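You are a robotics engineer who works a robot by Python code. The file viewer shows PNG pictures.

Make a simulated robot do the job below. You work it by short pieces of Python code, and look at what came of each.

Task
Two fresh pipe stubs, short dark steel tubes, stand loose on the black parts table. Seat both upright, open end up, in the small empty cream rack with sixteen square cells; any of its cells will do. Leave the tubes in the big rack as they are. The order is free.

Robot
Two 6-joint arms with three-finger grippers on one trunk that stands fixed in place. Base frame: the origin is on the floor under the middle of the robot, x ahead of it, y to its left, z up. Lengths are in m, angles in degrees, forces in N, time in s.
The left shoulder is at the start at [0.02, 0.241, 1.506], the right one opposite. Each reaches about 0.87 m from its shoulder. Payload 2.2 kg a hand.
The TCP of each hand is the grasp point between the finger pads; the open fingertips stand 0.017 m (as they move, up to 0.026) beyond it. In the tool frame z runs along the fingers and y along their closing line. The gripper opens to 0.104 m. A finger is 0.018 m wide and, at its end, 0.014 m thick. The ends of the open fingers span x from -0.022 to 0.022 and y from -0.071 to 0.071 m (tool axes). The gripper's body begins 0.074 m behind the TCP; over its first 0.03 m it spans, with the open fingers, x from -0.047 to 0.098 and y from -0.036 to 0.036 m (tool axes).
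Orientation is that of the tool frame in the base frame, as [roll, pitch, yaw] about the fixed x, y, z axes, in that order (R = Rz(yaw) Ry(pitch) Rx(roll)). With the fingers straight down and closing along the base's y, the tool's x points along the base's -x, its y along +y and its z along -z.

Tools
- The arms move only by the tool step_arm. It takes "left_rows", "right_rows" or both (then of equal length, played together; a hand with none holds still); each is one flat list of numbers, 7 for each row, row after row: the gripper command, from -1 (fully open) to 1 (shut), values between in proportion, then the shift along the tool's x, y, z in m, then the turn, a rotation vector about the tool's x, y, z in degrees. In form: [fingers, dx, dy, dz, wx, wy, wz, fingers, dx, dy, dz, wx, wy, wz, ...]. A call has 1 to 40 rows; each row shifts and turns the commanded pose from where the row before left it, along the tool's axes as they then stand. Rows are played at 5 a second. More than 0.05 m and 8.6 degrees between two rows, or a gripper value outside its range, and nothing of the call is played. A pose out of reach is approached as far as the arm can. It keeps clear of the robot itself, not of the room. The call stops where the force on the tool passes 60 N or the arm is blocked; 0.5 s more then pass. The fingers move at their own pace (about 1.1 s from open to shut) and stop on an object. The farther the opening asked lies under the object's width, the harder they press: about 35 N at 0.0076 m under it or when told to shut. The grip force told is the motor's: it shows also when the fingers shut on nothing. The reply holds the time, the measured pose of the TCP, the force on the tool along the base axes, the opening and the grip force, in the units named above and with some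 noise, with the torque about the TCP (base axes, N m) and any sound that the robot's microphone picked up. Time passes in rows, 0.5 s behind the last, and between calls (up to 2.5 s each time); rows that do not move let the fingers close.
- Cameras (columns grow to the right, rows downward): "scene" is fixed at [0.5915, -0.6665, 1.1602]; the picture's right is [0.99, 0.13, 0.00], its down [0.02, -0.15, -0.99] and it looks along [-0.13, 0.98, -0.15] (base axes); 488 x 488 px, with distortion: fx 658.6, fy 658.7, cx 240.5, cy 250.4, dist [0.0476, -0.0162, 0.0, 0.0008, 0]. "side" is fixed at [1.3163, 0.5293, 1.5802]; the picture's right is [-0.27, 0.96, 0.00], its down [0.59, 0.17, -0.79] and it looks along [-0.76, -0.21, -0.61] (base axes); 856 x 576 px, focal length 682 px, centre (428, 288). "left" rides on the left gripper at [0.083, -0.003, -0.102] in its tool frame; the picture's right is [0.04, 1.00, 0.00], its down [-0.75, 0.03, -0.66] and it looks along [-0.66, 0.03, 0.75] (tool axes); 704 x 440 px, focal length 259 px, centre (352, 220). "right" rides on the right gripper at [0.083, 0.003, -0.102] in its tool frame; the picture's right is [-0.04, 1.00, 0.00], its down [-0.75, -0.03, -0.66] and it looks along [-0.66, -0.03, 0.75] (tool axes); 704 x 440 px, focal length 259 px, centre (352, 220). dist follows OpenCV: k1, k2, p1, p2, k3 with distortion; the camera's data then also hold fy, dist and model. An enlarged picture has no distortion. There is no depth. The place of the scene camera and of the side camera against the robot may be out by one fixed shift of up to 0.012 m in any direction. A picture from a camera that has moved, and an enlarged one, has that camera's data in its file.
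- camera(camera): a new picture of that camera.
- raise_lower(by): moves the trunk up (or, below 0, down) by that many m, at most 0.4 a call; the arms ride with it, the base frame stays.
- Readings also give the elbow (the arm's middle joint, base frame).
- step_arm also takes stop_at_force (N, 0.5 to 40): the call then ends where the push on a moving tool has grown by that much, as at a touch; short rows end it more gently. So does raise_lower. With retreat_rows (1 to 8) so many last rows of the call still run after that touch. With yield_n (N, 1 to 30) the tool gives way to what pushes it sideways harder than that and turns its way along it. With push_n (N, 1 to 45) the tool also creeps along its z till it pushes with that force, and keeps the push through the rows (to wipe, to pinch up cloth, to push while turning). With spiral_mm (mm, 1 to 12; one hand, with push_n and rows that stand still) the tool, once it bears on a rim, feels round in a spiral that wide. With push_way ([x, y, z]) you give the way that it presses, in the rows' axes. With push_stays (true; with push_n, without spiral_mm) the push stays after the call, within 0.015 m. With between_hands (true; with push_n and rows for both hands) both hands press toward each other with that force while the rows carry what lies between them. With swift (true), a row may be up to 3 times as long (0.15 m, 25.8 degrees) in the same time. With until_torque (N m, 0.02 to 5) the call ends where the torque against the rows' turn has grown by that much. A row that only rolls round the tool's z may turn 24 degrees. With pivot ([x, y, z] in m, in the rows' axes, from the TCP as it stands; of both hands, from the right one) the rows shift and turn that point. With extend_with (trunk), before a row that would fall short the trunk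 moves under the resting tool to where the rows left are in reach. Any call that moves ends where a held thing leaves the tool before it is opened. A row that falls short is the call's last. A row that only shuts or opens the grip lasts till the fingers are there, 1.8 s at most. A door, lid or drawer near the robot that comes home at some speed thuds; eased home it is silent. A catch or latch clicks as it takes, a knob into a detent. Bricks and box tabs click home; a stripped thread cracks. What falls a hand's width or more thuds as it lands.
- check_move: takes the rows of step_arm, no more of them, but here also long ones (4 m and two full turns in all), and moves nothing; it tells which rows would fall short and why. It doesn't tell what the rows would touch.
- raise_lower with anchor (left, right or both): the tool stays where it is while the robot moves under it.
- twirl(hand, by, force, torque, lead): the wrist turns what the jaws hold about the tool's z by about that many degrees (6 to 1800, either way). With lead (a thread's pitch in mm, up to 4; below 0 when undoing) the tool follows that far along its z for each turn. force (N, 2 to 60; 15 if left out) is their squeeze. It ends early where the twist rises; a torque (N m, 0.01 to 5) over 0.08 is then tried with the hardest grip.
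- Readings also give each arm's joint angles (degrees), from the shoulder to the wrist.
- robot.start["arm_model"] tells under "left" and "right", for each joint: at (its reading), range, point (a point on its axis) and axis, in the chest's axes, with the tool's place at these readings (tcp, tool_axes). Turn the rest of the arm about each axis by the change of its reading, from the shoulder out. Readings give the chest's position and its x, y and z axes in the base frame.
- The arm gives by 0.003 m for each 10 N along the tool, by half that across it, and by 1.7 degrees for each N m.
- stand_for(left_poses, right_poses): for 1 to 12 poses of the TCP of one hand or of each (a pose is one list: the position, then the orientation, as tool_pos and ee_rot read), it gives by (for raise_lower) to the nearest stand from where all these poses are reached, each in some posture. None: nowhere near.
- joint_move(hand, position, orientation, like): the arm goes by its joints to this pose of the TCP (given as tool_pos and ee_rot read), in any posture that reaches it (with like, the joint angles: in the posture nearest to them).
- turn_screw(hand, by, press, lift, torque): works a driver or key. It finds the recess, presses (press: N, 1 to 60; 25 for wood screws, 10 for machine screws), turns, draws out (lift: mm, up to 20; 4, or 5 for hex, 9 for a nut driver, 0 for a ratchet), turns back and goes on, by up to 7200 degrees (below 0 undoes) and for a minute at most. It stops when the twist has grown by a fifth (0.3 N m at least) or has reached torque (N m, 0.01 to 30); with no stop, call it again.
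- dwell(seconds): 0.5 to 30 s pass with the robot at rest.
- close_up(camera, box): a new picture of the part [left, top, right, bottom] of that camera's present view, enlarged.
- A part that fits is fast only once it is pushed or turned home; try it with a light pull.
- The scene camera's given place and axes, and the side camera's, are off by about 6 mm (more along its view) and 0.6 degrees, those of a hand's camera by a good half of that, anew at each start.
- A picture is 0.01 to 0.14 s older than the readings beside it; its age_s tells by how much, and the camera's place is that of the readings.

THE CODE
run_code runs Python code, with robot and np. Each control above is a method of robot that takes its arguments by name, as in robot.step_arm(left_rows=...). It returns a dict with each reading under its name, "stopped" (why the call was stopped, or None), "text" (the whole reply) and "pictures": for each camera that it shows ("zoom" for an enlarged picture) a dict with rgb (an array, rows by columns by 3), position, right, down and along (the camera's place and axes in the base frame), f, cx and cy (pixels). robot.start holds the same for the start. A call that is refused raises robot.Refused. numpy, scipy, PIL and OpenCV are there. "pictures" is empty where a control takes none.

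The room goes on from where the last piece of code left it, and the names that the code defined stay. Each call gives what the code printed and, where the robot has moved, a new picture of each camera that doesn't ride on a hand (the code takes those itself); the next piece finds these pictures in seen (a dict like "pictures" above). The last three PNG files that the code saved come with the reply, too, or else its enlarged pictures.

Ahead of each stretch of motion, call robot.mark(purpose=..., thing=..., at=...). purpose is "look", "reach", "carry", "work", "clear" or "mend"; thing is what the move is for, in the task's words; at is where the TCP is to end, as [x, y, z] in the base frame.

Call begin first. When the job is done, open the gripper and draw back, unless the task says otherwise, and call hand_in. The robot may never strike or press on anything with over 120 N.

Request:
begin()

```text
The code runs in /workdir/runs/start0.
time_s: 0.0
left_tool_pos: [0.3107, 0.4357, 1.0799]
left_ee_rot: [-180.0, -0.1, 180.0]
left_ft_force: [0.1, 0.1, -0.7]
left_wrist_torque: [-0.01, -0.01, -0.03]
left_opening: 0.1042
left_grip_force: 0.0
left_joint angles: [-13.2, 54.0, 0.0, 114.2, 51.9, -91.5, 19.4]
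left_elbow: [0.0033, 0.5146, 1.3022]
right_tool_pos: [0.5158, -0.2416, 1.117]
right_ee_rot: [-180.0, 0.0, -179.9]
right_ft_force: [-0.1, 0.3, -0.5]
right_wrist_torque: [0.0, 0.0, 0.01]
right_opening: 0.1039
right_grip_force: 0.0
right_joint angles: [29.4, 0.0, 0.0, 85.7, 0.0, -115.2, 0.0]
right_elbow: [0.2146, -0.2409, 1.2237]
trunk travel left (down, up): [-0.698, 0.044]
chest position: [0.0006, -0.0, 1.5063]
chest axes: [[1.0, 0.0, -0.0008], [0.0, 1.0, -0.0002], [0.0008, 0.0002, 1.0]]
at 0 s; pictures: scene, side
```

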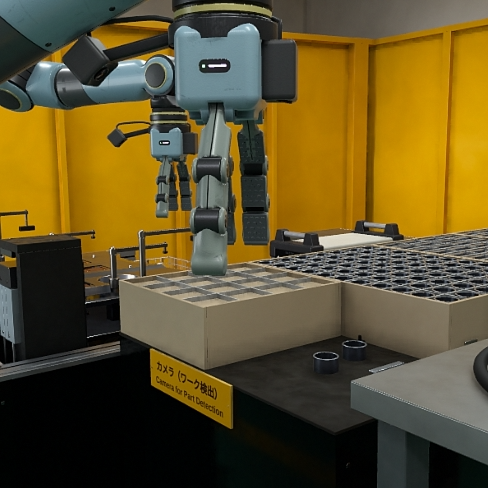

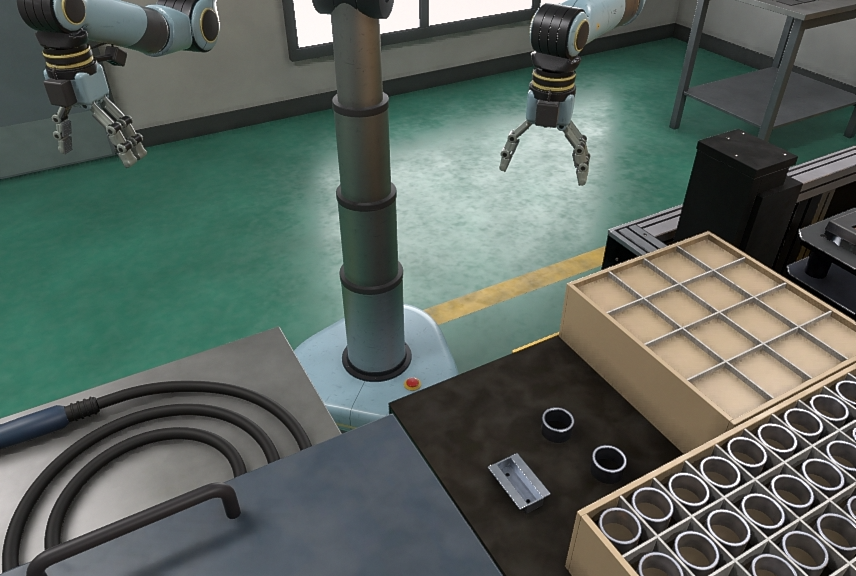

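```python
from PIL import Image
import json
S=robot.start
print(S.keys())
for k,p in S['pictures'].items():
    print(k,{a:(b if a!='rgb' else b.shape) for a,b in p.items()})
print(S['arm_model'])
z1=robot.close_up(camera='side',box=[480,380,660,520])
print(z1['text'])
z2=robot.close_up(camera='scene',box=[295,320,405,400])
z3=robot.close_up(camera='side',box=[540,210,856,460])
for i,z in enumerate([z1,z2,z3]):
    p=z['pictures']['zoom']
    print({a:(b if a!='rgb' else b.shape) for a,b in p.items()})
    Image.fromarray(p['rgb']).save(f'z{i}.png')
```

```text
dict_keys(['stopped', 'text', 'time_s', 'left_tool_pos', 'left_ee_rot', 'left_ft_force', 'left_wrist_torque', 'left_opening', 'left_grip_force', 'left_joint angles', 'left_elbow', 'right_tool_pos', 'right_ee_rot', 'right_ft_force', 'right_wrist_torque', 'right_opening', 'right_grip_force', 'right_joint angles', 'right_elbow', 'trunk travel left (down, up)', 'chest position', 'chest axes', 'pictures', 'arm_model'])
scene {'position': array([ 0.5915, -0.6665,  1.1602]), 'right': array([0.9912, 0.1322, 0.    ]), 'down': array([ 0.0202, -0.1511, -0.9883]), 'along': array([-0.1307,  0.9796, -0.1524]), 'f': 658.6, 'cx': 240.5, 'cy': 250.4, 'fy': 658.7, 'dist': array([ 0.0476, -0.0162,  0.    ,  0.0008,  0.    ]), 'model': 'radial', 'age_s': 0.041, 'rgb': (488, 488, 3)}
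right {'position': array([ 0.4325, -0.2382,  1.2184]), 'right': array([ 4.090e-02,  9.992e-01, -6.000e-04]), 'down': array([ 0.7527, -0.0304,  0.6576]), 'along': array([ 0.6571, -0.0274, -0.7534]), 'f': 259.2, 'cx': 352.0, 'cy': 220.0, 'age_s': 0.024, 'rgb': (440, 704, 3)}
left {'position': array([0.2277, 0.4327, 1.1828]), 'right': array([-0.0389,  0.9992,  0.0013]), 'down': array([0.7536, 0.0286, 0.6568]), 'along': array([ 0.6563,  0.0265, -0.7541]), 'f': 259.2, 'cx': 352.0, 'cy': 220.0, 'age_s': 0.018, 'rgb': (440, 704, 3)}
side {'position': array([1.3163, 0.5293, 1.5802]), 'right': array([-0.2713,  0.9625,  0.    ]), 'down': array([ 0.5895,  0.1661, -0.7905]), 'along': array([-0.7609, -0.2144, -0.6125]), 'f': 681.7, 'cx': 428.0, 'cy': 288.0, 'age_s': 0.022, 'rgb': (576, 856, 3)}
{'left': {'at': [-13.2, 53.95, 0.0, 114.23, 51.93, -91.51, 19.38], 'range': [[-66.0, 170.0], [-23.0, 147.0], [0.0, 0.0], [2.0, 144.0], [-164.0, 164.0], [-115.0, 115.0], [-172.0, 172.0]], 'point': [[0.0196, 0.17, 0.0003], [0.0196, 0.241, 0.0003], [0.0057, 0.3242, -0.0587], [0.0031, 0.5185, -0.2033], [0.1071, 0.5073, -0.2193], [0.3103, 0.4358, -0.2134], [0.3103, 0.4358, -0.2684]], 'axis': [[0.0, -1.0, -0.0002], [0.9736, 0.0, -0.2281], [0.0, 0.0, 0.0], [-0.1844, -0.5884, -0.7873], [-0.943, 0.3318, -0.027], [-0.3319, -0.9433, -0.0004], [-0.0008, -0.0002, 1.0]], 'slides': [False, False, False, False, False, False, False], 'tcp': [0.3104, 0.4358, -0.4256], 'tool_axes': [[-1.0, 0.0, -0.0008], [0.0, 1.0, 0.0002], [0.0008, 0.0002, -1.0]]}, 'right': {'at': [29.44, 0.0, 0.0, 85.74, -0.01, -115.16, 0.0], 'range': [[-66.0, 170.0], [-23.0, 147.0], [0.0, 0.0], [2.0, 144.0], [-164.0, 164.0], [-115.0, 115.0], [-172.0, 172.0]], 'point': [[0.0196, -0.1704, 0.0002], [0.0196, -0.2414, 0.0002], [0.0702, -0.2414, -0.0894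], [0.2148, -0.2414, -0.2836], [0.3195, -0.2414, -0.268], [0.5144, -0.2414, -0.1763], [0.5145, -0.2414, -0.2313]], 'axis': [[0.0, -1.0, -0.0002], [-0.8707, 0.0001, -0.4918], [0.0, 0.0, 0.0], [0.0, -1.0, -0.0001], [0.9048, -0.0001, 0.4258], [0.0, -1.0, -0.0001], [0.0008, 0.0001, -1.0]], 'slides': [False, False, False, False, False, False, False], 'tcp': [0.5146, -0.2414, -0.3884], 'tool_axes': [[-1.0, 0.0001, -0.0008], [0.0001, 1.0, 0.0001], [0.0008, 0.0001, -1.0]]}}
4.11 times; it has an f, cx and cy of its own
{'position': array([1.3163, 0.5293, 1.5802]), 'right': array([-0.2713,  0.9625,  0.    ]), 'down': array([ 0.5895,  0.1661, -0.7905]), 'along': array([-0.7609, -0.2144, -0.6125]), 'f': 2804.7, 'cx': -156.2, 'cy': -378.5, 'age_s': 0.022, 'rgb': (576, 856, 3)}
{'position': array([ 0.5915, -0.6665,  1.1602]), 'right': array([0.9912, 0.1322, 0.    ]), 'down': array([ 0.0202, -0.1511, -0.9883]), 'along': array([-0.1307,  0.9796, -0.1524]), 'f': 2933.5, 'cx': -241.9, 'cy': -242.7, 'age_s': 0.041, 'rgb': (488, 488, 3)}
{'position': array([1.3163, 0.5293, 1.5802]), 'right': array([-0.2713,  0.9625,  0.    ]), 'down': array([ 0.5895,  0.1661, -0.7905]), 'along': array([-0.7609, -0.2144, -0.6125]), 'f': 1570.6, 'cx': -130.1, 'cy': 179.7, 'age_s': 0.022, 'rgb': (576, 856, 3)}
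at 0 s; pictures: z0.png, z1.png, z2.png
```

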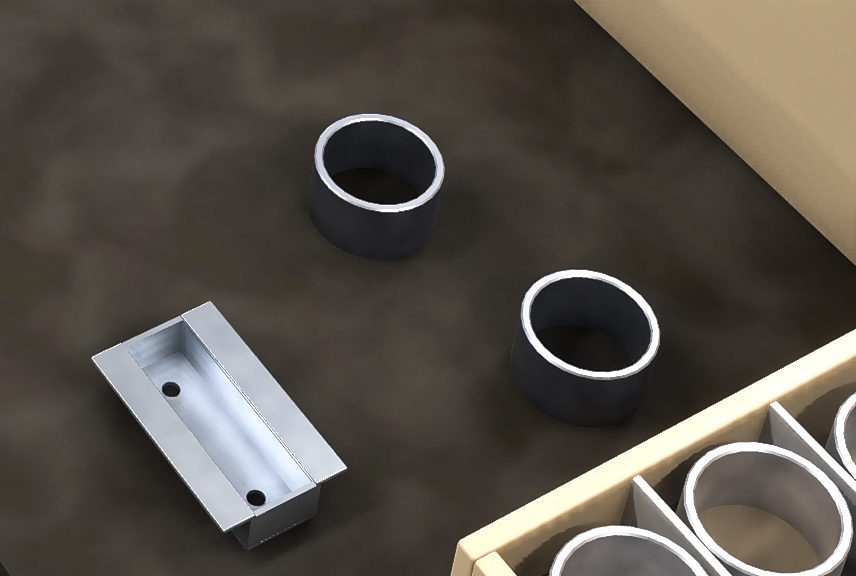

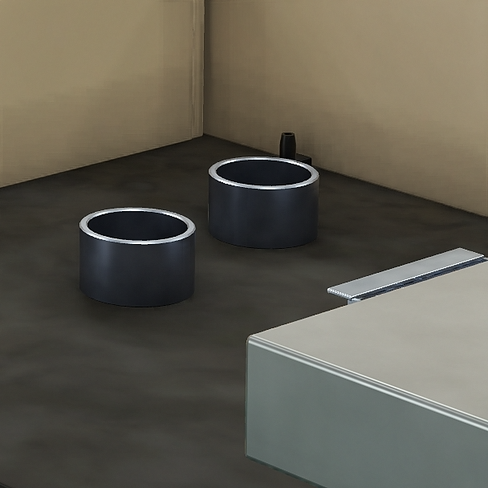

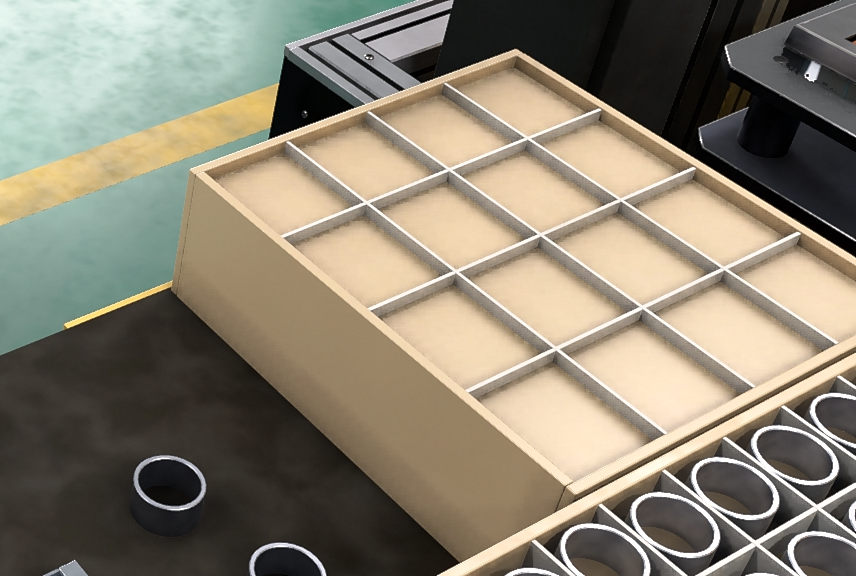

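```python
import cv2
def ray(p,u,v):
    if 'dist' in p:
        K=np.array([[p['f'],0,p['cx']],[0,p['fy'],p['cy']],[0,0,1.]])
        x,y=cv2.undistortPoints(np.array([[[u,v]]],float),K,np.array(p['dist']))[0,0]
    else:
        x=(u-p['cx'])/p['f'];y=(v-p['cy'])/p['f']
    d=p['along']+x*p['right']+y*p['down']
    return np.array(p['position']),d/np.linalg.norm(d)
def tri(rs):
    A=np.zeros((3,3));b=np.zeros(3)
    for o,d in rs:
        M=np.eye(3)-np.outer(d,d);A+=M;b+=M@o
    X=np.linalg.solve(A,b)
    return X,[round(float(np.linalg.norm(np.cross(X-o,d))),4) for o,d in rs]
def onz(p,u,v,z):
    o,d=ray(p,u,v);return o+d*(z-o[2])/d[2]
def proj(p,X):
    v=np.array(X)-p['position'];z=v@p['along']
    return np.array([p['cx']+p['f']*(v@p['right'])/z,p['cy']+p['f']*(v@p['down'])/z]).T
np.set_printoptions(precision=4,suppress=True)
P1,P2,P3=[z['pictures']['zoom'] for z in (z1,z2,z3)]
sc=S['pictures']['scene'];sd=S['pictures']['side']
print('A',tri([ray(P1,379.5,162),ray(P2,137,226)]))
print('B',tri([ray(P1,590,324),ray(P2,263.5,173)]))
print('rack near corner top',tri([ray(P3,192,170),ray(sc,205,308)]))
print('rack near corner bottom',tri([ray(P3,173,290),ray(sc,205,369)]))
print('rack corner2 top',tri([ray(P3,568,489),ray(sc,341,283)]))
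print('rack corner3 top',tri([ray(P3,518,50),ray(sc,120,280)]))
L0=robot.camera(camera='left')['pictures']['left'];R0=robot.camera(camera='right')['pictures']['right']
Image.fromarray(L0['rgb']).resize((1408,880)).save('l.png');Image.fromarray(R0['rgb']).save('r.png')
z4=robot.close_up(camera='scene',box=[110,220,360,400]);P4=z4['pictures']['zoom']
Image.fromarray(P4['rgb']).resize((976,976),Image.LANCZOS).save('z4.png')
```

```text
A (array([0.5898, 0.5301, 0.7808]), [0.0032, 0.0032])
B (array([0.6451, 0.6104, 0.7817]), [0.0031, 0.0031])
rack near corner top (array([0.3659, 0.508 , 0.8711]), [0.004, 0.004])
rack near corner bottom (array([0.3653, 0.5079, 0.7528]), [0.0033, 0.0033])
rack corner2 top (array([0.6193, 0.7536, 0.8752]), [0.004, 0.004])
rack corner3 top (array([0.1263, 0.7479, 0.8697]), [0.0033, 0.0033])
at 0 s; pictures: l.png, r.png, z4.png
```

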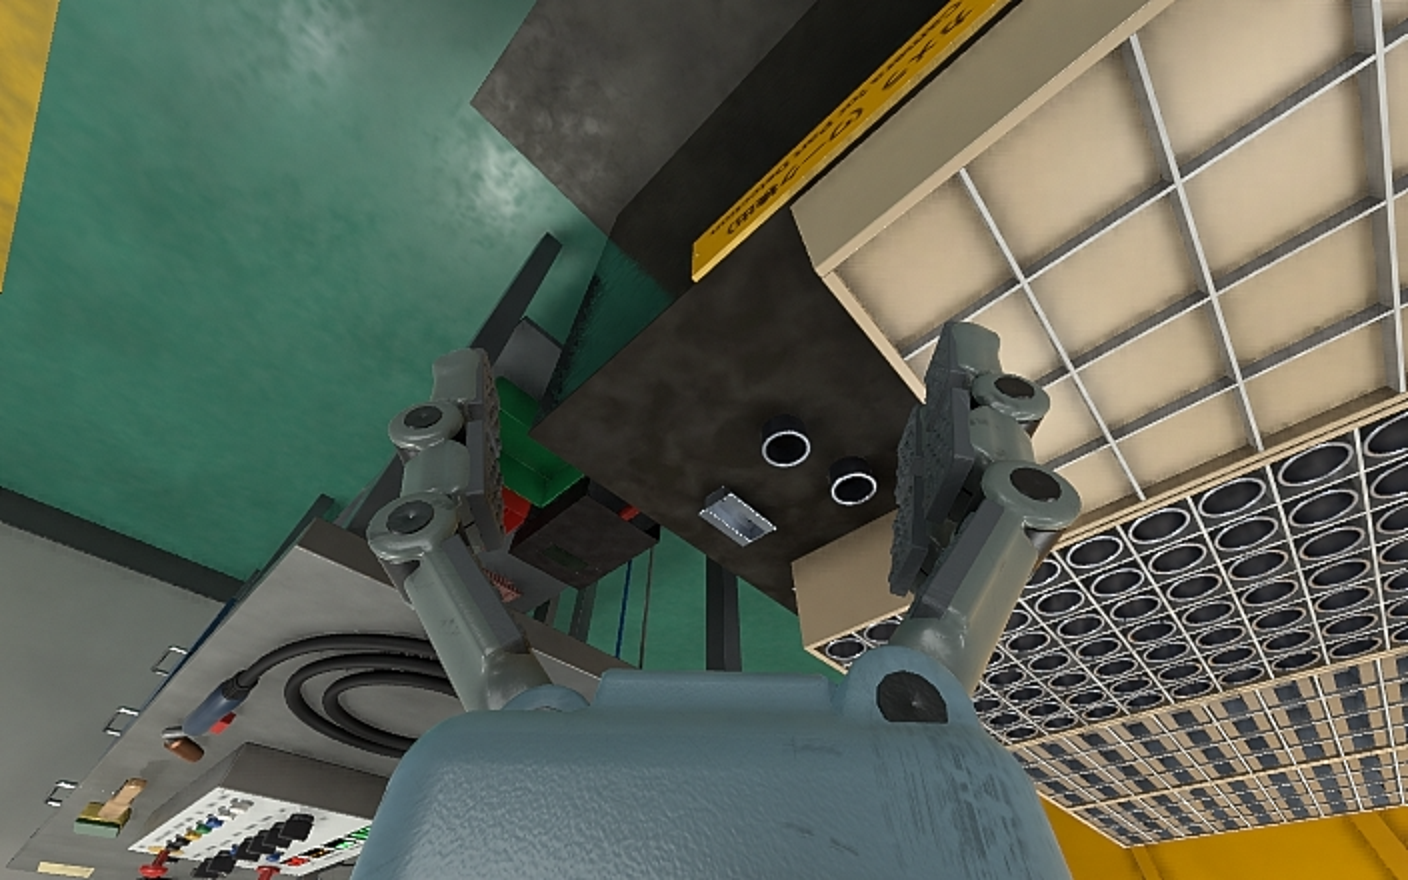

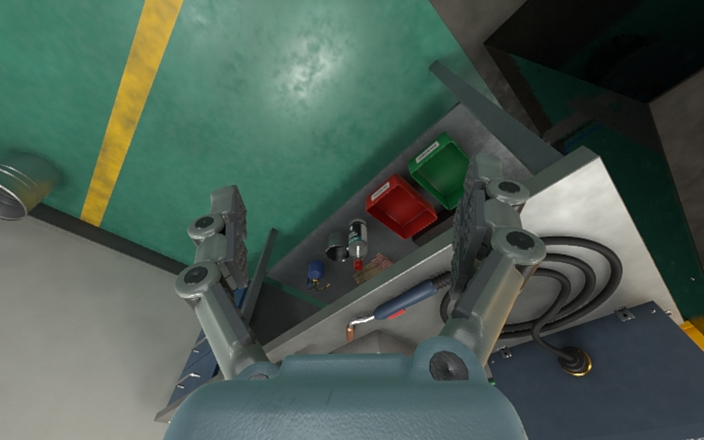

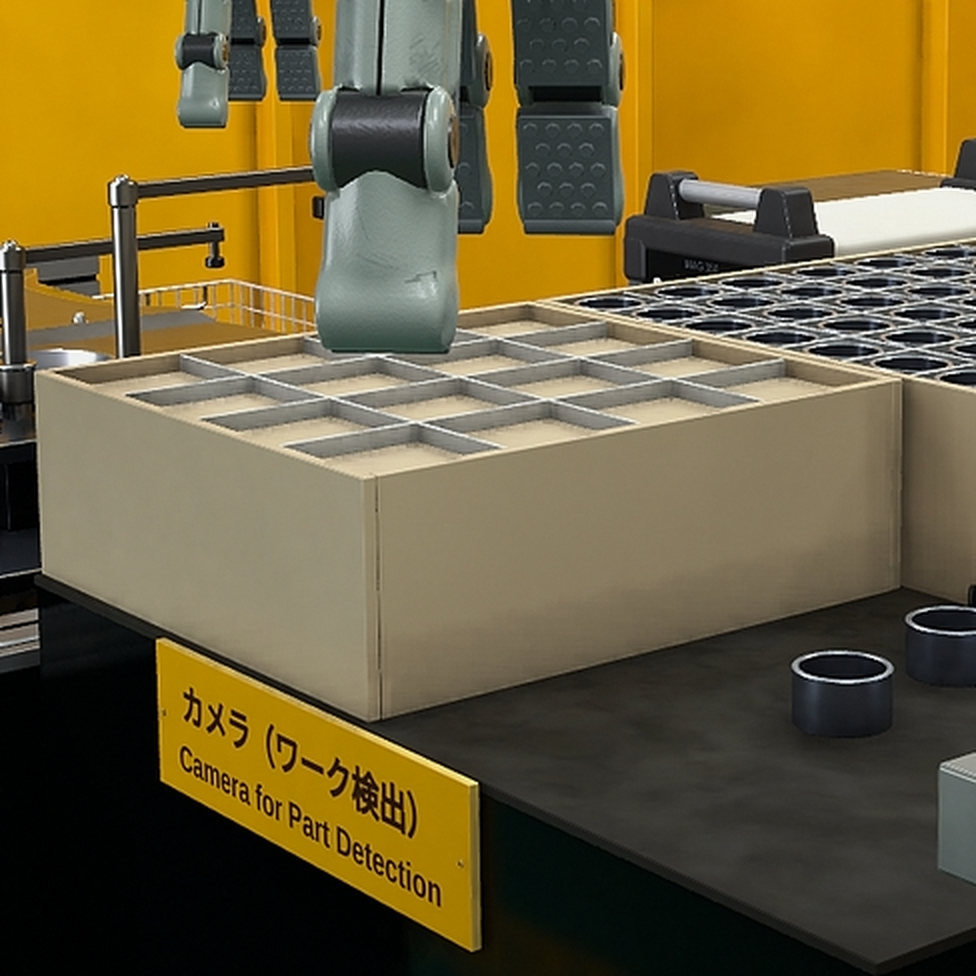

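```python
def zoom(cam,box,name=None):
    p=robot.close_up(camera=cam,box=box)['pictures']['zoom']
    if name: Image.fromarray(p['rgb']).save(name)
    return p
LZ1=zoom('left',[340,195,470,280],'a.png')
LZ2=zoom('left',[385,10,704,270],'b.png')
SZ=zoom('side',[545,255,765,445],'c.png')
```

```text
at 0 s; pictures: a.png, b.png, c.png
```

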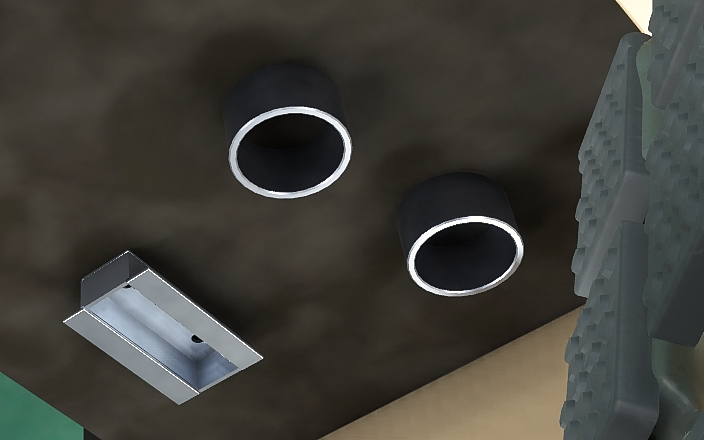

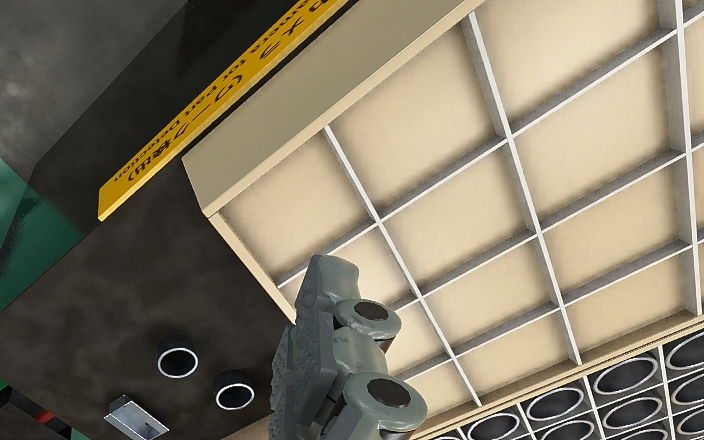

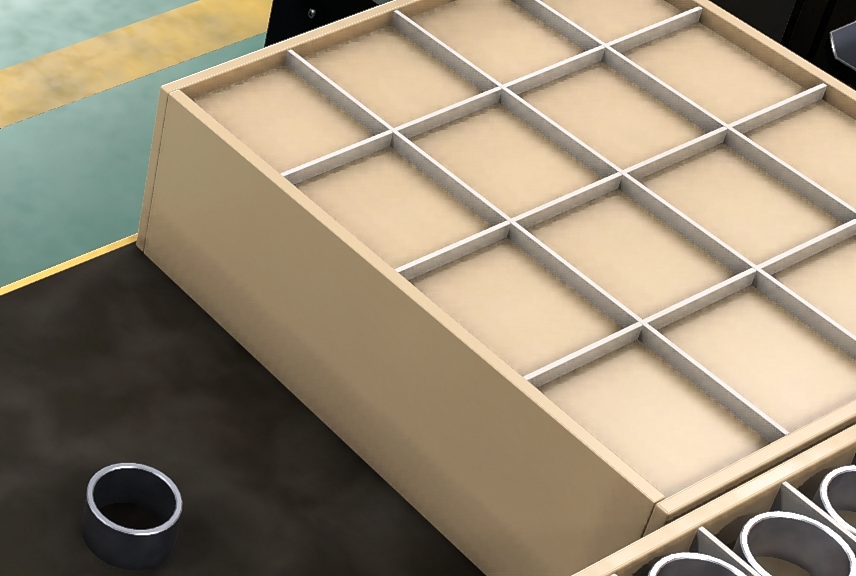

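```python
from scipy.optimize import least_squares
from scipy.spatial.transform import Rotation as Rot
def rimpts(p,c,r,thr=150):
    g=p['rgb'].astype(float).min(axis=2)
    n,lab=cv2.connectedComponents((g>thr).astype(np.uint8))
    vv,uu=np.nonzero(g>thr)
    m=np.hypot(uu-c[0],vv-c[1])<r
    return np.c_[uu[m],vv[m]]
def circ(p,pts,z):
    X=np.array([onz(p,u,v,z)[:2] for u,v in pts])
    f=lambda a:np.hypot(X[:,0]-a[0],X[:,1]-a[1])-a[2]
    s=least_squares(f,[*X.mean(0),0.025],loss='soft_l1',f_scale=0.002)
    r=f(s.x)+s.x[2]
    return s.x,np.percentile(r,[2,98])
for nm,lst in dict(A=[(P1,(379,162),72),(P2,(137,226),62),(LZ1,(290,152),70)],B=[(P1,(590,324),76),(P2,(263,173),60),(LZ1,(465,256),66)]).items():
    rs=[]
    for p,c,r in lst:
        a,rr=circ(p,rimpts(p,c,r,125),0.781)
        print(nm,a,rr)
        o=p['position'];d=np.array([a[0],a[1],0.781])-o;rs.append((o,d/np.linalg.norm(d)))
    print(tri(rs),tri([rs[0],rs[2]]))
# grid
G={(1,1):[(SZ,394,130),(LZ2,379,221),(P4,414,422)],
   (2,1):[(SZ,511,222),(LZ2,421,297),(P4,548,400)],
   (3,1):[(SZ,642,322),(LZ2,453,356),(P4,670,379)],
   (1,2):[(SZ,502,87),(LZ2,509,138),(P4,333,397)],
   (2,2):[(SZ,621,173),(LZ2,539,233),(P4,462,376)],
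   (3,2):[(SZ,756,267),(LZ2,562,306),(P4,584,358)],
   (1,3):[(SZ,605,47),(LZ2,680,28)],
   (2,3):[(SZ,726,127),(LZ2,688,152)],
   (0,0):[(SZ,162,86),(LZ2,207,216),(P4,366,477)],
   'bot':[(SZ,137,245),(LZ2,182,156),(P4,370,722)]}
for k,v in G.items():
    print(k,tri([ray(*a) for a in v]),tri([ray(*a) for a in v[:2]]))
```

```text
A [0.5856 0.5305 0.0223] [0.0207 0.0239]
A [0.5921 0.5232 0.0224] [0.0203 0.0246]
A [0.5869 0.5329 0.0232] [0.0216 0.0249]
(array([0.589 , 0.5316, 0.7801]), [0.0032, 0.0036, 0.0019]) (array([0.5862, 0.5316, 0.7819]), [0.0011, 0.0011])
B [0.6401 0.6113 0.0223] [0.0207 0.0239]
B [0.647  0.6064 0.0224] [0.0204 0.0247]
B [0.6442 0.6171 0.0232] [0.0216 0.0249]
(array([0.6441, 0.6135, 0.7814]), [0.0037, 0.004, 0.0034]) (array([0.6413, 0.6134, 0.7836]), [0.0024, 0.0024])
(1, 1) (array([0.4517, 0.6424, 0.7764]), [0.1289, 0.0793, 0.1821]) (array([0.3595, 0.6375, 0.8698]), [0.0028, 0.0028])
(2, 1) (array([0.552 , 0.6975, 0.7936]), [0.1393, 0.1093, 0.2156]) (array([0.423 , 0.6994, 0.8716]), [0.0043, 0.0043])
(3, 1) (array([0.6445, 0.7462, 0.8108]), [0.1486, 0.1384, 0.2486]) (array([0.4847, 0.7604, 0.8733]), [0.0046, 0.0046])
(1, 2) (array([0.3731, 0.7051, 0.7791]), [0.114, 0.0824, 0.178]) (array([0.3002, 0.6962, 0.8695]), [0.0041, 0.0041])
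(2, 2) (array([0.4738, 0.7574, 0.7969]), [0.1228, 0.1105, 0.2102]) (array([0.3634, 0.7575, 0.8717]), [0.0054, 0.0054])
(3, 2) (array([0.5695, 0.8045, 0.8138]), [0.1329, 0.1406, 0.2452]) (array([0.4256, 0.819 , 0.8738]), [0.0057, 0.0057])
(1, 3) (array([0.2402, 0.7555, 0.8688]), [0.0055, 0.0055]) (array([0.2402, 0.7555, 0.8688]), [0.0055, 0.0055])
(2, 3) (array([0.3039, 0.816 , 0.8716]), [0.0062, 0.0062]) (array([0.3039, 0.816 , 0.8716]), [0.0062, 0.0062])
(0, 0) (array([0.4362, 0.5025, 0.764 ]), [0.1325, 0.047, 0.1551]) (array([0.3594, 0.509 , 0.8725]), [0.0018, 0.0018])
bot (array([0.4226, 0.4803, 0.5856]), [0.1691, 0.0589, 0.201]) (array([0.3547, 0.5074, 0.7479]), [0.0002, 0.0002])
at 0 s; pictures: none, as the robot has not moved
```

```python
for k,v in G.items():
    G[k]=[(p,u/2,w/2) if p is P4 else (p,u,w) for p,u,w in v]
obs={}
def camid(p):
    return int(np.argmin([np.linalg.norm(p['position']-q['position']) for q in (sc,sd,L0)]))
for k,v in G.items():
    obs[k]=[(camid(a[0]),)+ray(*a) for a in v]
    print(k,tri([ray(*a) for a in v]))
for nm,lst in dict(A=[(P1,(379,162),72),(P2,(137,226),62),(LZ1,(290,152),70)],B=[(P1,(590,324),76),(P2,(263,173),60),(LZ1,(465,256),66)]).items():
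    rs=[]
    for p,c,r in lst:
        a,rr=circ(p,rimpts(p,c,r,125),0.781)
        o=p['position'];d=np.array([a[0],a[1],0.781])-o;rs.append((camid(p),o,d/np.linalg.norm(d)))
    obs[nm]=rs
keys=list(obs)
X0=np.array([tri([a[1:] for a in obs[k]])[0] for k in keys])
def res(x):
    c=x[:18].reshape(3,6);sh=x[18:21];X=x[21:].reshape(-1,3);r=[]
    for i,k in enumerate(keys):
        for ci,o,d in obs[k]:
            o2=o+c[ci,:3]+(sh if ci<2 else 0);d2=Rot.from_rotvec(c[ci,3:]).apply(d)
            v=X[i]-o2;v/=np.linalg.norm(v)
            r+=list((v-d2)/[0.0006,0.0006,0.0015][ci])
    for ci in range(3):
        s=1 if ci<2 else .55
        r+=list(c[ci,:3]/(0.004*s))+list(c[ci,3:]/(np.radians(.4)*s))
    r+=list(sh/0.005)
    return np.array(r)
s=least_squares(res,np.r_[np.zeros(21),X0.ravel()])
print(s.cost,s.x[:18].reshape(3,6),s.x[18:21])
BA=dict(zip(keys,s.x[21:].reshape(-1,3)))
for k in BA: print(k,BA[k])
def corr(p,ci):
    c=s.x[:18].reshape(3,6)[ci];q=dict(p);R=Rot.from_rotvec(c[3:])
    q['position']=p['position']+c[:3]+(s.x[18:21] if ci<2 else 0)
    for a in('right','down','along'):q[a]=R.apply(p[a])
    return q
Za=zoom('scene',[180,270,270,320],'a.png')
Zb=zoom('side',[600,275,700,345],'b.png')
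Zc=zoom('left',[470,70,620,200],'c.png')
```

```text
(1, 1) (array([0.3627, 0.6381, 0.8689]), [0.0035, 0.0043, 0.0044])
(2, 1) (array([0.4262, 0.7002, 0.8702]), [0.0045, 0.0057, 0.0046])
(3, 1) (array([0.4882, 0.7612, 0.8716]), [0.0047, 0.0063, 0.005])
(1, 2) (array([0.305 , 0.6971, 0.8689]), [0.0045, 0.0069, 0.0068])
(2, 2) (array([0.3679, 0.7585, 0.8705]), [0.0054, 0.0077, 0.0065])
(3, 2) (array([0.4306, 0.8202, 0.8718]), [0.0058, 0.0085, 0.0077])
(1, 3) (array([0.2402, 0.7555, 0.8688]), [0.0055, 0.0055])
(2, 3) (array([0.3039, 0.816 , 0.8716]), [0.0062, 0.0062])
(0, 0) (array([0.3622, 0.5094, 0.8708]), [0.0034, 0.0028, 0.0039])
bot (array([0.3599, 0.5081, 0.7486]), [0.003, 0.0052, 0.007])
17.361298107552493 [[-0.0002  0.      0.0033  0.0002  0.0086  0.0076]
 [-0.0005 -0.0004  0.0018  0.0038  0.0034  0.0031]
 [ 0.0002  0.0001 -0.0016  0.0019 -0.0005 -0.0027]] [-0.0011 -0.0005  0.008 ]
(1, 1) [0.3546 0.6332 0.8814]
(2, 1) [0.4173 0.6954 0.8816]
(3, 1) [0.4787 0.7566 0.8822]
(1, 2) [0.2978 0.6913 0.8816]
(2, 2) [0.3598 0.7529 0.8822]
(3, 2) [0.4217 0.8149 0.8829]
(1, 3) [0.2394 0.75   0.8809]
(2, 3) [0.3016 0.8109 0.8823]
(0, 0) [0.3539 0.5072 0.8837]
bot [0.3518 0.5062 0.7616]
A [0.5784 0.5303 0.7902]
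B [0.6332 0.6116 0.7909]
at 0 s; pictures: a.png, b.png, c.png
```

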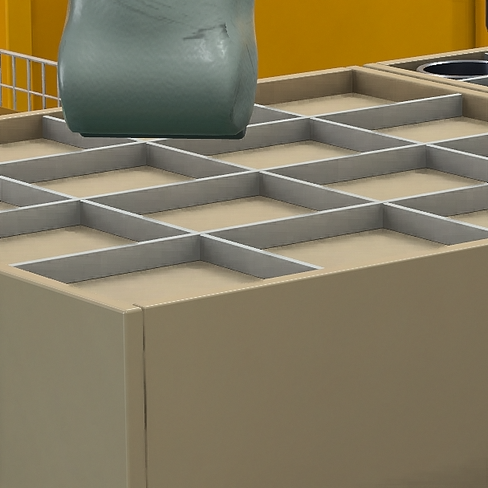

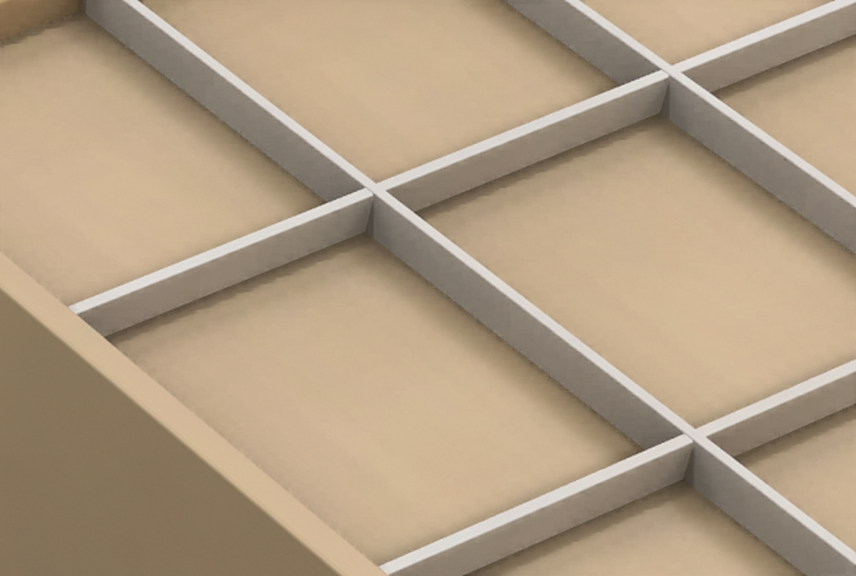

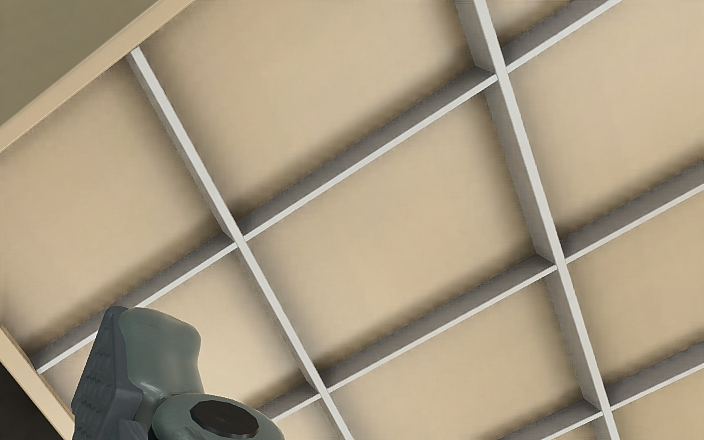

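```python
scC,sdC,lC=corr(sc,0),corr(sd,1),corr(L0,2)
def zat(p,u,v,xy):
    o,d=ray(p,u,v);t=((np.array(xy)-o[:2])@d[:2])/(d[:2]@d[:2]);return (o+t*d)[2]
P2c=corr(P2,0)
A=BA['A'];B=BA['B']
print('A top/bot',zat(P2c,137,244,A[:2]+[0,-.024]),zat(P2c,137,307,A[:2]+[0,-.024]))
print('B top/bot',zat(P2c,263,189,B[:2]+[0,-.024]),zat(P2c,263,249,B[:2]+[0,-.024]))
Zac=corr(Za,0);Zbc=corr(Zb,1)
print('depth',zat(Zac,200,235,BA[(1,1)][:2]),zat(Zac,200,261,BA[(1,1)][:2]),zat(Zbc,374,195,BA[(1,1)][:2]),zat(Zbc,371,236,BA[(1,1)][:2]))
print('grey table corner',tri([ray(sdC,280,328),ray(scC,351,381),ray(R0,598,157)]))
print('black table corner',tri([ray(sdC,390,402),ray(scC,333,434)]))
for uv in [(489,468),(513,453),(550,493),(521,509)]:print('tray',onz(sdC,*uv,0.785))
def Rtool(yaw,tilt):
    # yaw: heading of the fingers' lean (deg), tilt: lean away from the robot
    return Rot.from_euler('z',yaw,degrees=True)*Rot.from_euler('y',-tilt,degrees=True)*Rot.from_euler('xyz',[180,0,180],degrees=True)
def eul(R):return [float(a) for a in R.as_euler('xyz',degrees=True)]
print(Rtool(45,20).as_matrix())
for nm,P in (('A',A),('B',B)):
    for yaw in (30,45):
        for t in (0,10,15,20,25,30,35):
            r=robot.stand_for(left_poses=[[float(P[0]),float(P[1]),0.80]+eul(Rtool(yaw,t))])
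            print(nm,yaw,t,r['text'])
```

```text
A top/bot 0.7897417138945739 0.7627424080556348
B top/bot 0.7902005800992817 0.7630483348831639
depth 0.8811888030684882 0.8711372845652778 0.8794042284217249 0.8690969787853998
grey table corner (array([0.6126, 0.092 , 0.8977]), [0.002, 0.0021, 0.0033])
black table corner (array([0.5913, 0.2606, 0.759 ]), [0.0017, 0.0017])
tray [0.6937 0.4467 0.785 ]
tray [0.6574 0.4751 0.785 ]
tray [0.7117 0.537  0.785 ]
tray [0.7484 0.5026 0.785 ]
[[-0.6645 -0.7071  0.2418]
 [-0.6645  0.7071  0.2418]
 [-0.342   0.     -0.9397]]
A 30 0 by: -0.6
A 30 10 by: -0.6
A 30 15 by: -0.5
A 30 20 by: -0.5
A 30 25 by: -0.4
A 30 30 by: -0.4
A 30 35 by: -0.4
A 45 0 by: -0.6
A 45 10 by: -0.6
A 45 15 by: -0.5
A 45 20 by: -0.5
A 45 25 by: -0.4
A 45 30 by: -0.4
A 45 35 by: -0.4
B 30 0 by: None
B 30 10 by: -0.6
B 30 15 by: -0.6
B 30 20 by: -0.6
B 30 25 by: -0.6
B 30 30 by: -0.6
B 30 35 by: -0.6
B 45 0 by: None
B 45 10 by: -0.6
B 45 15 by: -0.6
B 45 20 by: -0.6
B 45 25 by: -0.6
B 45 30 by: -0.6
B 45 35 by: -0.6
at 0 s; pictures: scene, side
```

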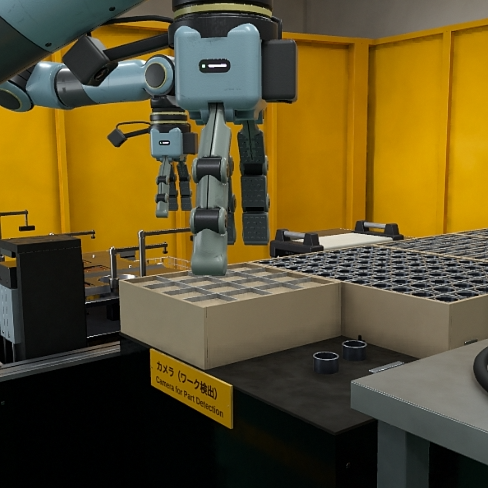

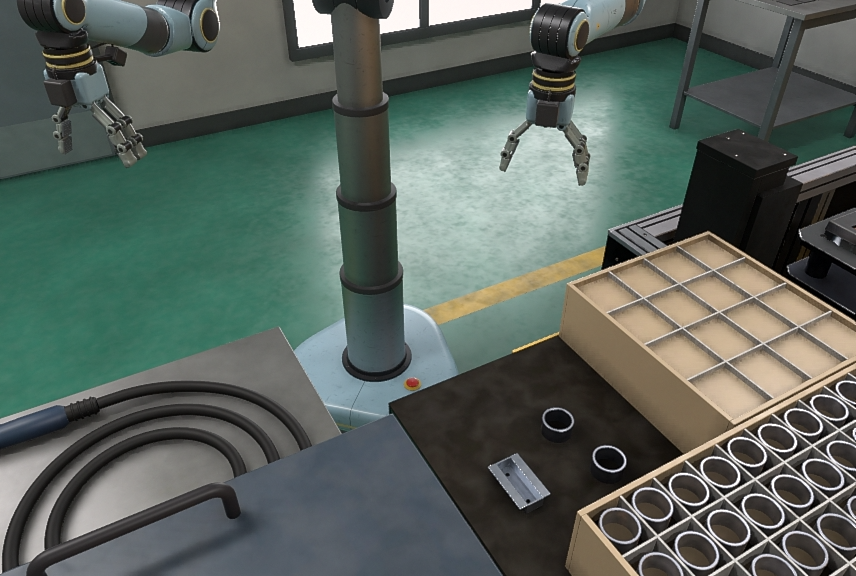

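```python
AM=S['arm_model']
def fk(q,hand='left'):
    m=AM[hand];R=Rot.identity();t=np.zeros(3);pts=[]
    for i in range(7):
        p=np.array(m['point'][i]);a=np.array(m['axis'][i])
        pts.append(R.apply(p)+t)
        if np.linalg.norm(a)<.5: continue
        Ri=Rot.from_rotvec(a/np.linalg.norm(a)*np.radians(q[i]-m['at'][i]))
        t=R.apply(p-Ri.apply(p))+t;R=R*Ri
    return R.apply(m['tcp'])+t,R*Rot.from_matrix(np.array(m['tool_axes']).T),np.array(pts)
q=np.array(AM['left']['at'])
for e in (2,10,20,30,40,60,90):
    q[3]=e;_,_,pts=fk(q);print(e,np.linalg.norm(pts[5]-pts[1]),np.linalg.norm(pts[3]-pts[1]),np.linalg.norm(pts[5]-pts[3]))
def rowto(p0,R0_,p1,R1,g):
    return [float(g)]+[float(a) for a in R0_.inv().apply(np.array(p1)-p0)]+[float(a) for a in (R0_.inv()*R1).as_rotvec(degrees=True)]
p0=np.array(S['left_tool_pos']);Rs=Rot.from_euler('xyz',S['left_ee_rot'],degrees=True)
for P in (A,B):
  for t in (0,10,20):
    r=robot.check_move(left_rows=rowto(p0,Rs,[P[0],P[1],.8],Rtool(35,t),-1));print(t,r['text'])
# max reach ahead, fingers down, by height
for z in (0.5,0.6,0.7,0.8,0.9,1.0,1.1,1.2):
    out=[]
    for x in np.arange(0.6,0.95,0.025):
        out.append((round(float(x),3),robot.stand_for(left_poses=[[float(x),0.241,z,180,0,180]]).get('by')))
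    print(z,[o for o in out if o[1] is not None])
```

```text
2 0.6610355530886588 0.34457431709284425 0.3182972510091786
10 0.6628642802569171 0.34457431709284425 0.3182972510091786
20 0.6606164333724969 0.34457431709284425 0.3182972510091785
30 0.6533489213303718 0.34457431709284425 0.3182972510091785
40 0.6411173264929946 0.34457431709284425 0.31829725100917866
60 0.6021735216871811 0.34457431709284425 0.31829725100917844
90 0.5100588319739187 0.34457431709284425 0.3182972510091785
0 left hand would fall short: row 1 (row 1: the arm is stretched; short by 0.139 m and 12.0 degrees; the last pose is in reach with the trunk moved by -0.4 m; with extend_with the robot looks for a place from which the rows are in reach)
10 left hand would fall short: row 1 (row 1: the arm is stretched; short by 0.118 m and 11.0 degrees; the last pose is in reach with the trunk moved by -0.3 m; with extend_with the robot looks for a place from which the rows are in reach)
20 left hand would fall short: row 1 (row 1: the arm is stretched; short by 0.101 m and 10.0 degrees; the last pose is in reach with the trunk moved by -0.25 m; with extend_with the robot looks for a place from which the rows are in reach)
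0 left hand would fall short: row 1 (row 1: the arm is stretched; short by 0.208 m and 16.0 degrees; the last pose is in reach with the trunk moved by -0.55 m; with extend_with the robot looks for a place from which the rows are in reach)
10 left hand would fall short: row 1 (row 1: the arm is stretched; short by 0.19 m and 15.0 degrees; the last pose is in reach with the trunk moved by -0.4 m; with extend_with the robot looks for a place from which the rows are in reach)
20 left hand would fall short: row 1 (row 1: the arm is stretched; short by 0.174 m and 15.0 degrees; the last pose is in reach with the trunk moved by -0.3 m; with extend_with the robot looks for a place from which the rows are in reach)
0.5 [(0.6, -0.6), (0.625, -0.6), (0.65, -0.6), (0.675, -0.6), (0.7, -0.6)]
0.6 [(0.6, -0.5), (0.625, -0.5), (0.65, -0.5), (0.675, -0.5), (0.7, -0.6), (0.725, -0.6)]
0.7 [(0.6, -0.4), (0.625, -0.4), (0.65, -0.4), (0.675, -0.5)]
0.8 [(0.6, -0.3), (0.625, -0.3), (0.65, -0.4)]
0.9 [(0.6, -0.2), (0.625, -0.3), (0.65, -0.3)]
1.0 [(0.6, -0.1), (0.625, -0.2)]
1.1 [(0.6, -0.1), (0.625, -0.1)]
1.2 [(0.6, 0.0), (0.625, 0.0), (0.65, -0.1)]
at 0 s; pictures: scene, side
```

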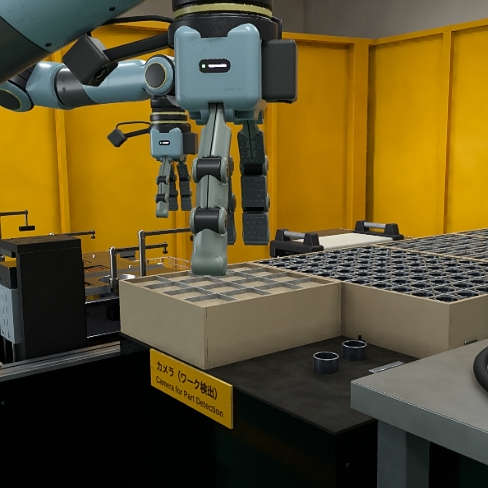

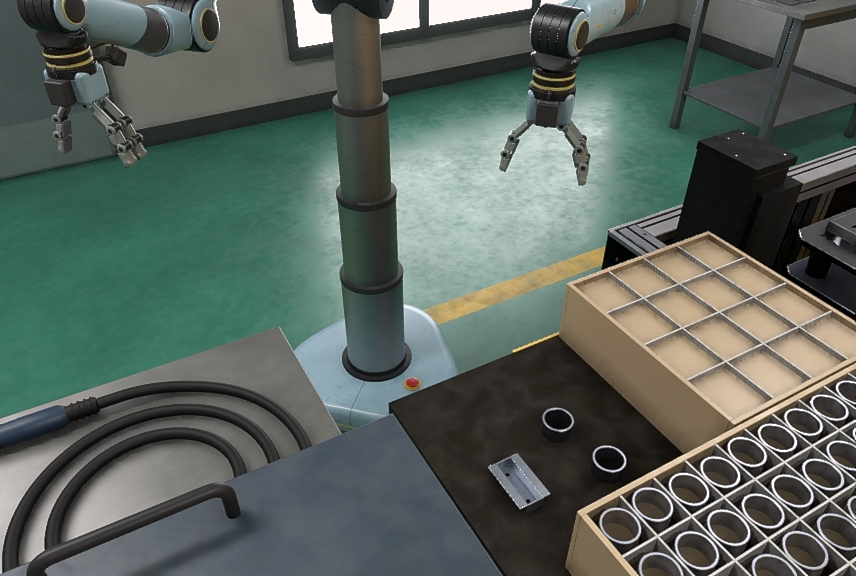

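```python
import time
print('grey edge',onz(sdC,0,413,0.898),onz(sdC,341,433,0.898))
t0=time.time()
def by_at(x,z,tilt):
    b=robot.stand_for(left_poses=[[float(x),0.30,float(z)]+eul(Rtool(0,tilt))]).get('by')
    return -9 if b is None else b
out={}
for by in (0,-0.2,-0.3,-0.4,-0.5,-0.6):
    pts=[]
    for wx in (0.25,0.4,0.55):
        tilt=30;d=Rtool(0,tilt).apply([0,0,0.212])
        hi=1.506+by-np.sqrt(0.57**2-(wx-0.02)**2);lo=hi-0.3
        for _ in range(7):
            m=(hi+lo)/2
            if by_at(wx+d[0],m+d[2],tilt)>=by-1e-6: hi=m
            else: lo=m
        pts.append((wx,hi))
    pts=np.array(pts)
    f=least_squares(lambda a:np.hypot(pts[:,0]-a[0],pts[:,1]-a[1])-a[2],[0,1.5+by,.63])
    print(by,pts[:,1],f.x,time.time()-t0)
```

```text
grey edge [ 0.8745 -0.1891  0.898 ] [0.7798 0.2615 0.898 ]
0 [0.9845 1.0811 1.2962] [0.02  1.506 0.57 ] 5.078559398651123
-0.2 [0.7845 0.8811 1.0962] [0.02  1.306 0.57 ] 7.943416118621826
-0.3 [0.6845 0.7811 0.9962] [0.02  1.206 0.57 ] 10.668503761291504
-0.4 [0.5845 0.6811 0.8962] [0.02  1.106 0.57 ] 13.411576509475708
-0.5 [0.4845 0.5811 0.7634] [-0.0359  1.0927  0.6721] 16.15215492248535
-0.6 [0.2907 0.3476 0.4572] [0.098  0.9183 0.6457] 18.865421295166016
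at 0 s; pictures: scene, side
```

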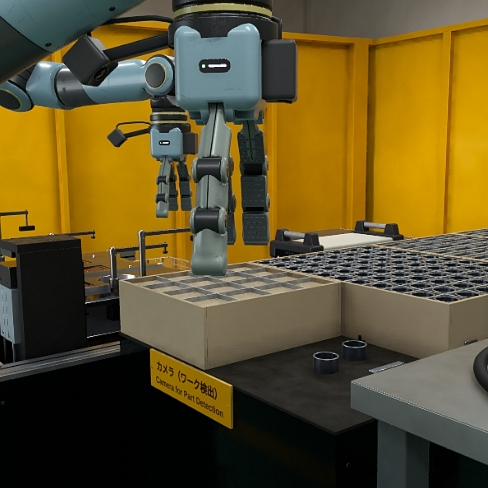

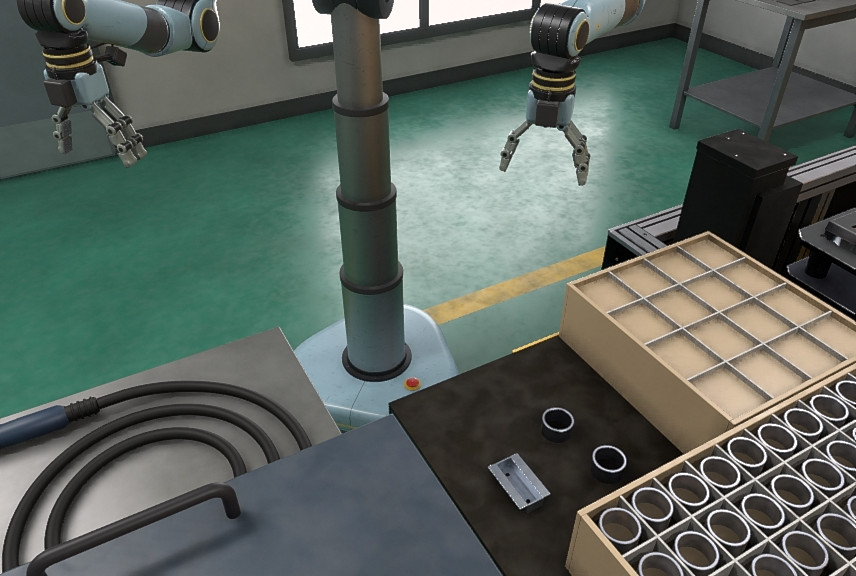

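```python
import re
def by2(P,R):
    t=robot.check_move(left_rows=rowto(p0,Rs,P,R,-1))['text']
    m=re.search(r'trunk moved by (-?[\d.]+)',t)
    if m: return float(m.group(1))
    return 0 if 'fall short' not in t else -9
t0=time.time()
for nm,P in (('A',A),('B',B)):
  for yaw in (31,45):
    print(nm,yaw,[(t,by2([P[0],P[1],.80],Rtool(yaw,t))) for t in (0,5,10,15,20,25,30)],time.time()-t0)
for z in (0.8,0.9):
    print(z,[(round(x,2),by2([x,.241,z],Rtool(0,0))) for x in np.arange(.5,.82,.02)])
print(robot.check_move(left_rows=rowto(p0,Rs,[.35,.45,1.05],Rs,-1)))
```

```text
A 31 [(0, -0.4), (5, -0.35), (10, -0.3), (15, -0.3), (20, -0.25), (25, -0.25), (30, -0.2)] 1.6301302909851074
A 45 [(0, -0.4), (5, -0.35), (10, -0.3), (15, -0.3), (20, -0.25), (25, -0.25), (30, -0.2)] 3.182077407836914
B 31 [(0, -0.55), (5, -0.45), (10, -0.4), (15, -0.35), (20, -0.3), (25, -0.4), (30, -0.35)] 5.286912679672241
B 45 [(0, -0.55), (5, -0.45), (10, -0.4), (15, -0.35), (20, -0.45), (25, -0.4), (30, -0.4)] 7.222758531570435
0.8 [(np.float64(0.5), -0.15), (np.float64(0.52), -0.15), (np.float64(0.54), -0.2), (np.float64(0.56), -0.2), (np.float64(0.58), -0.25), (np.float64(0.6), -0.3), (np.float64(0.62), -0.2), (np.float64(0.64), -0.35), (np.float64(0.66), -0.4), (np.float64(0.68), -0.35), (np.float64(0.7), -0.4), (np.float64(0.72), -0.45), (np.float64(0.74), -0.55), (np.float64(0.76), -0.6), (np.float64(0.78), -9), (np.float64(0.8), -9)]
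0.9 [(np.float64(0.5), 0), (np.float64(0.52), 0), (np.float64(0.54), 0), (np.float64(0.56), -0.1), (np.float64(0.58), -0.15), (np.float64(0.6), -0.2), (np.float64(0.62), -0.25), (np.float64(0.64), -0.15), (np.float64(0.66), -0.2), (np.float64(0.68), -0.3), (np.float64(0.7), -0.35), (np.float64(0.72), -0.45), (np.float64(0.74), -9), (np.float64(0.76), -9), (np.float64(0.78), -9), (np.float64(0.8), -9)]
{'stopped': None, 'text': 'every row is in reach', 'every row is in reach': '', 'pictures': {}}
at 0 s; pictures: scene, side
```

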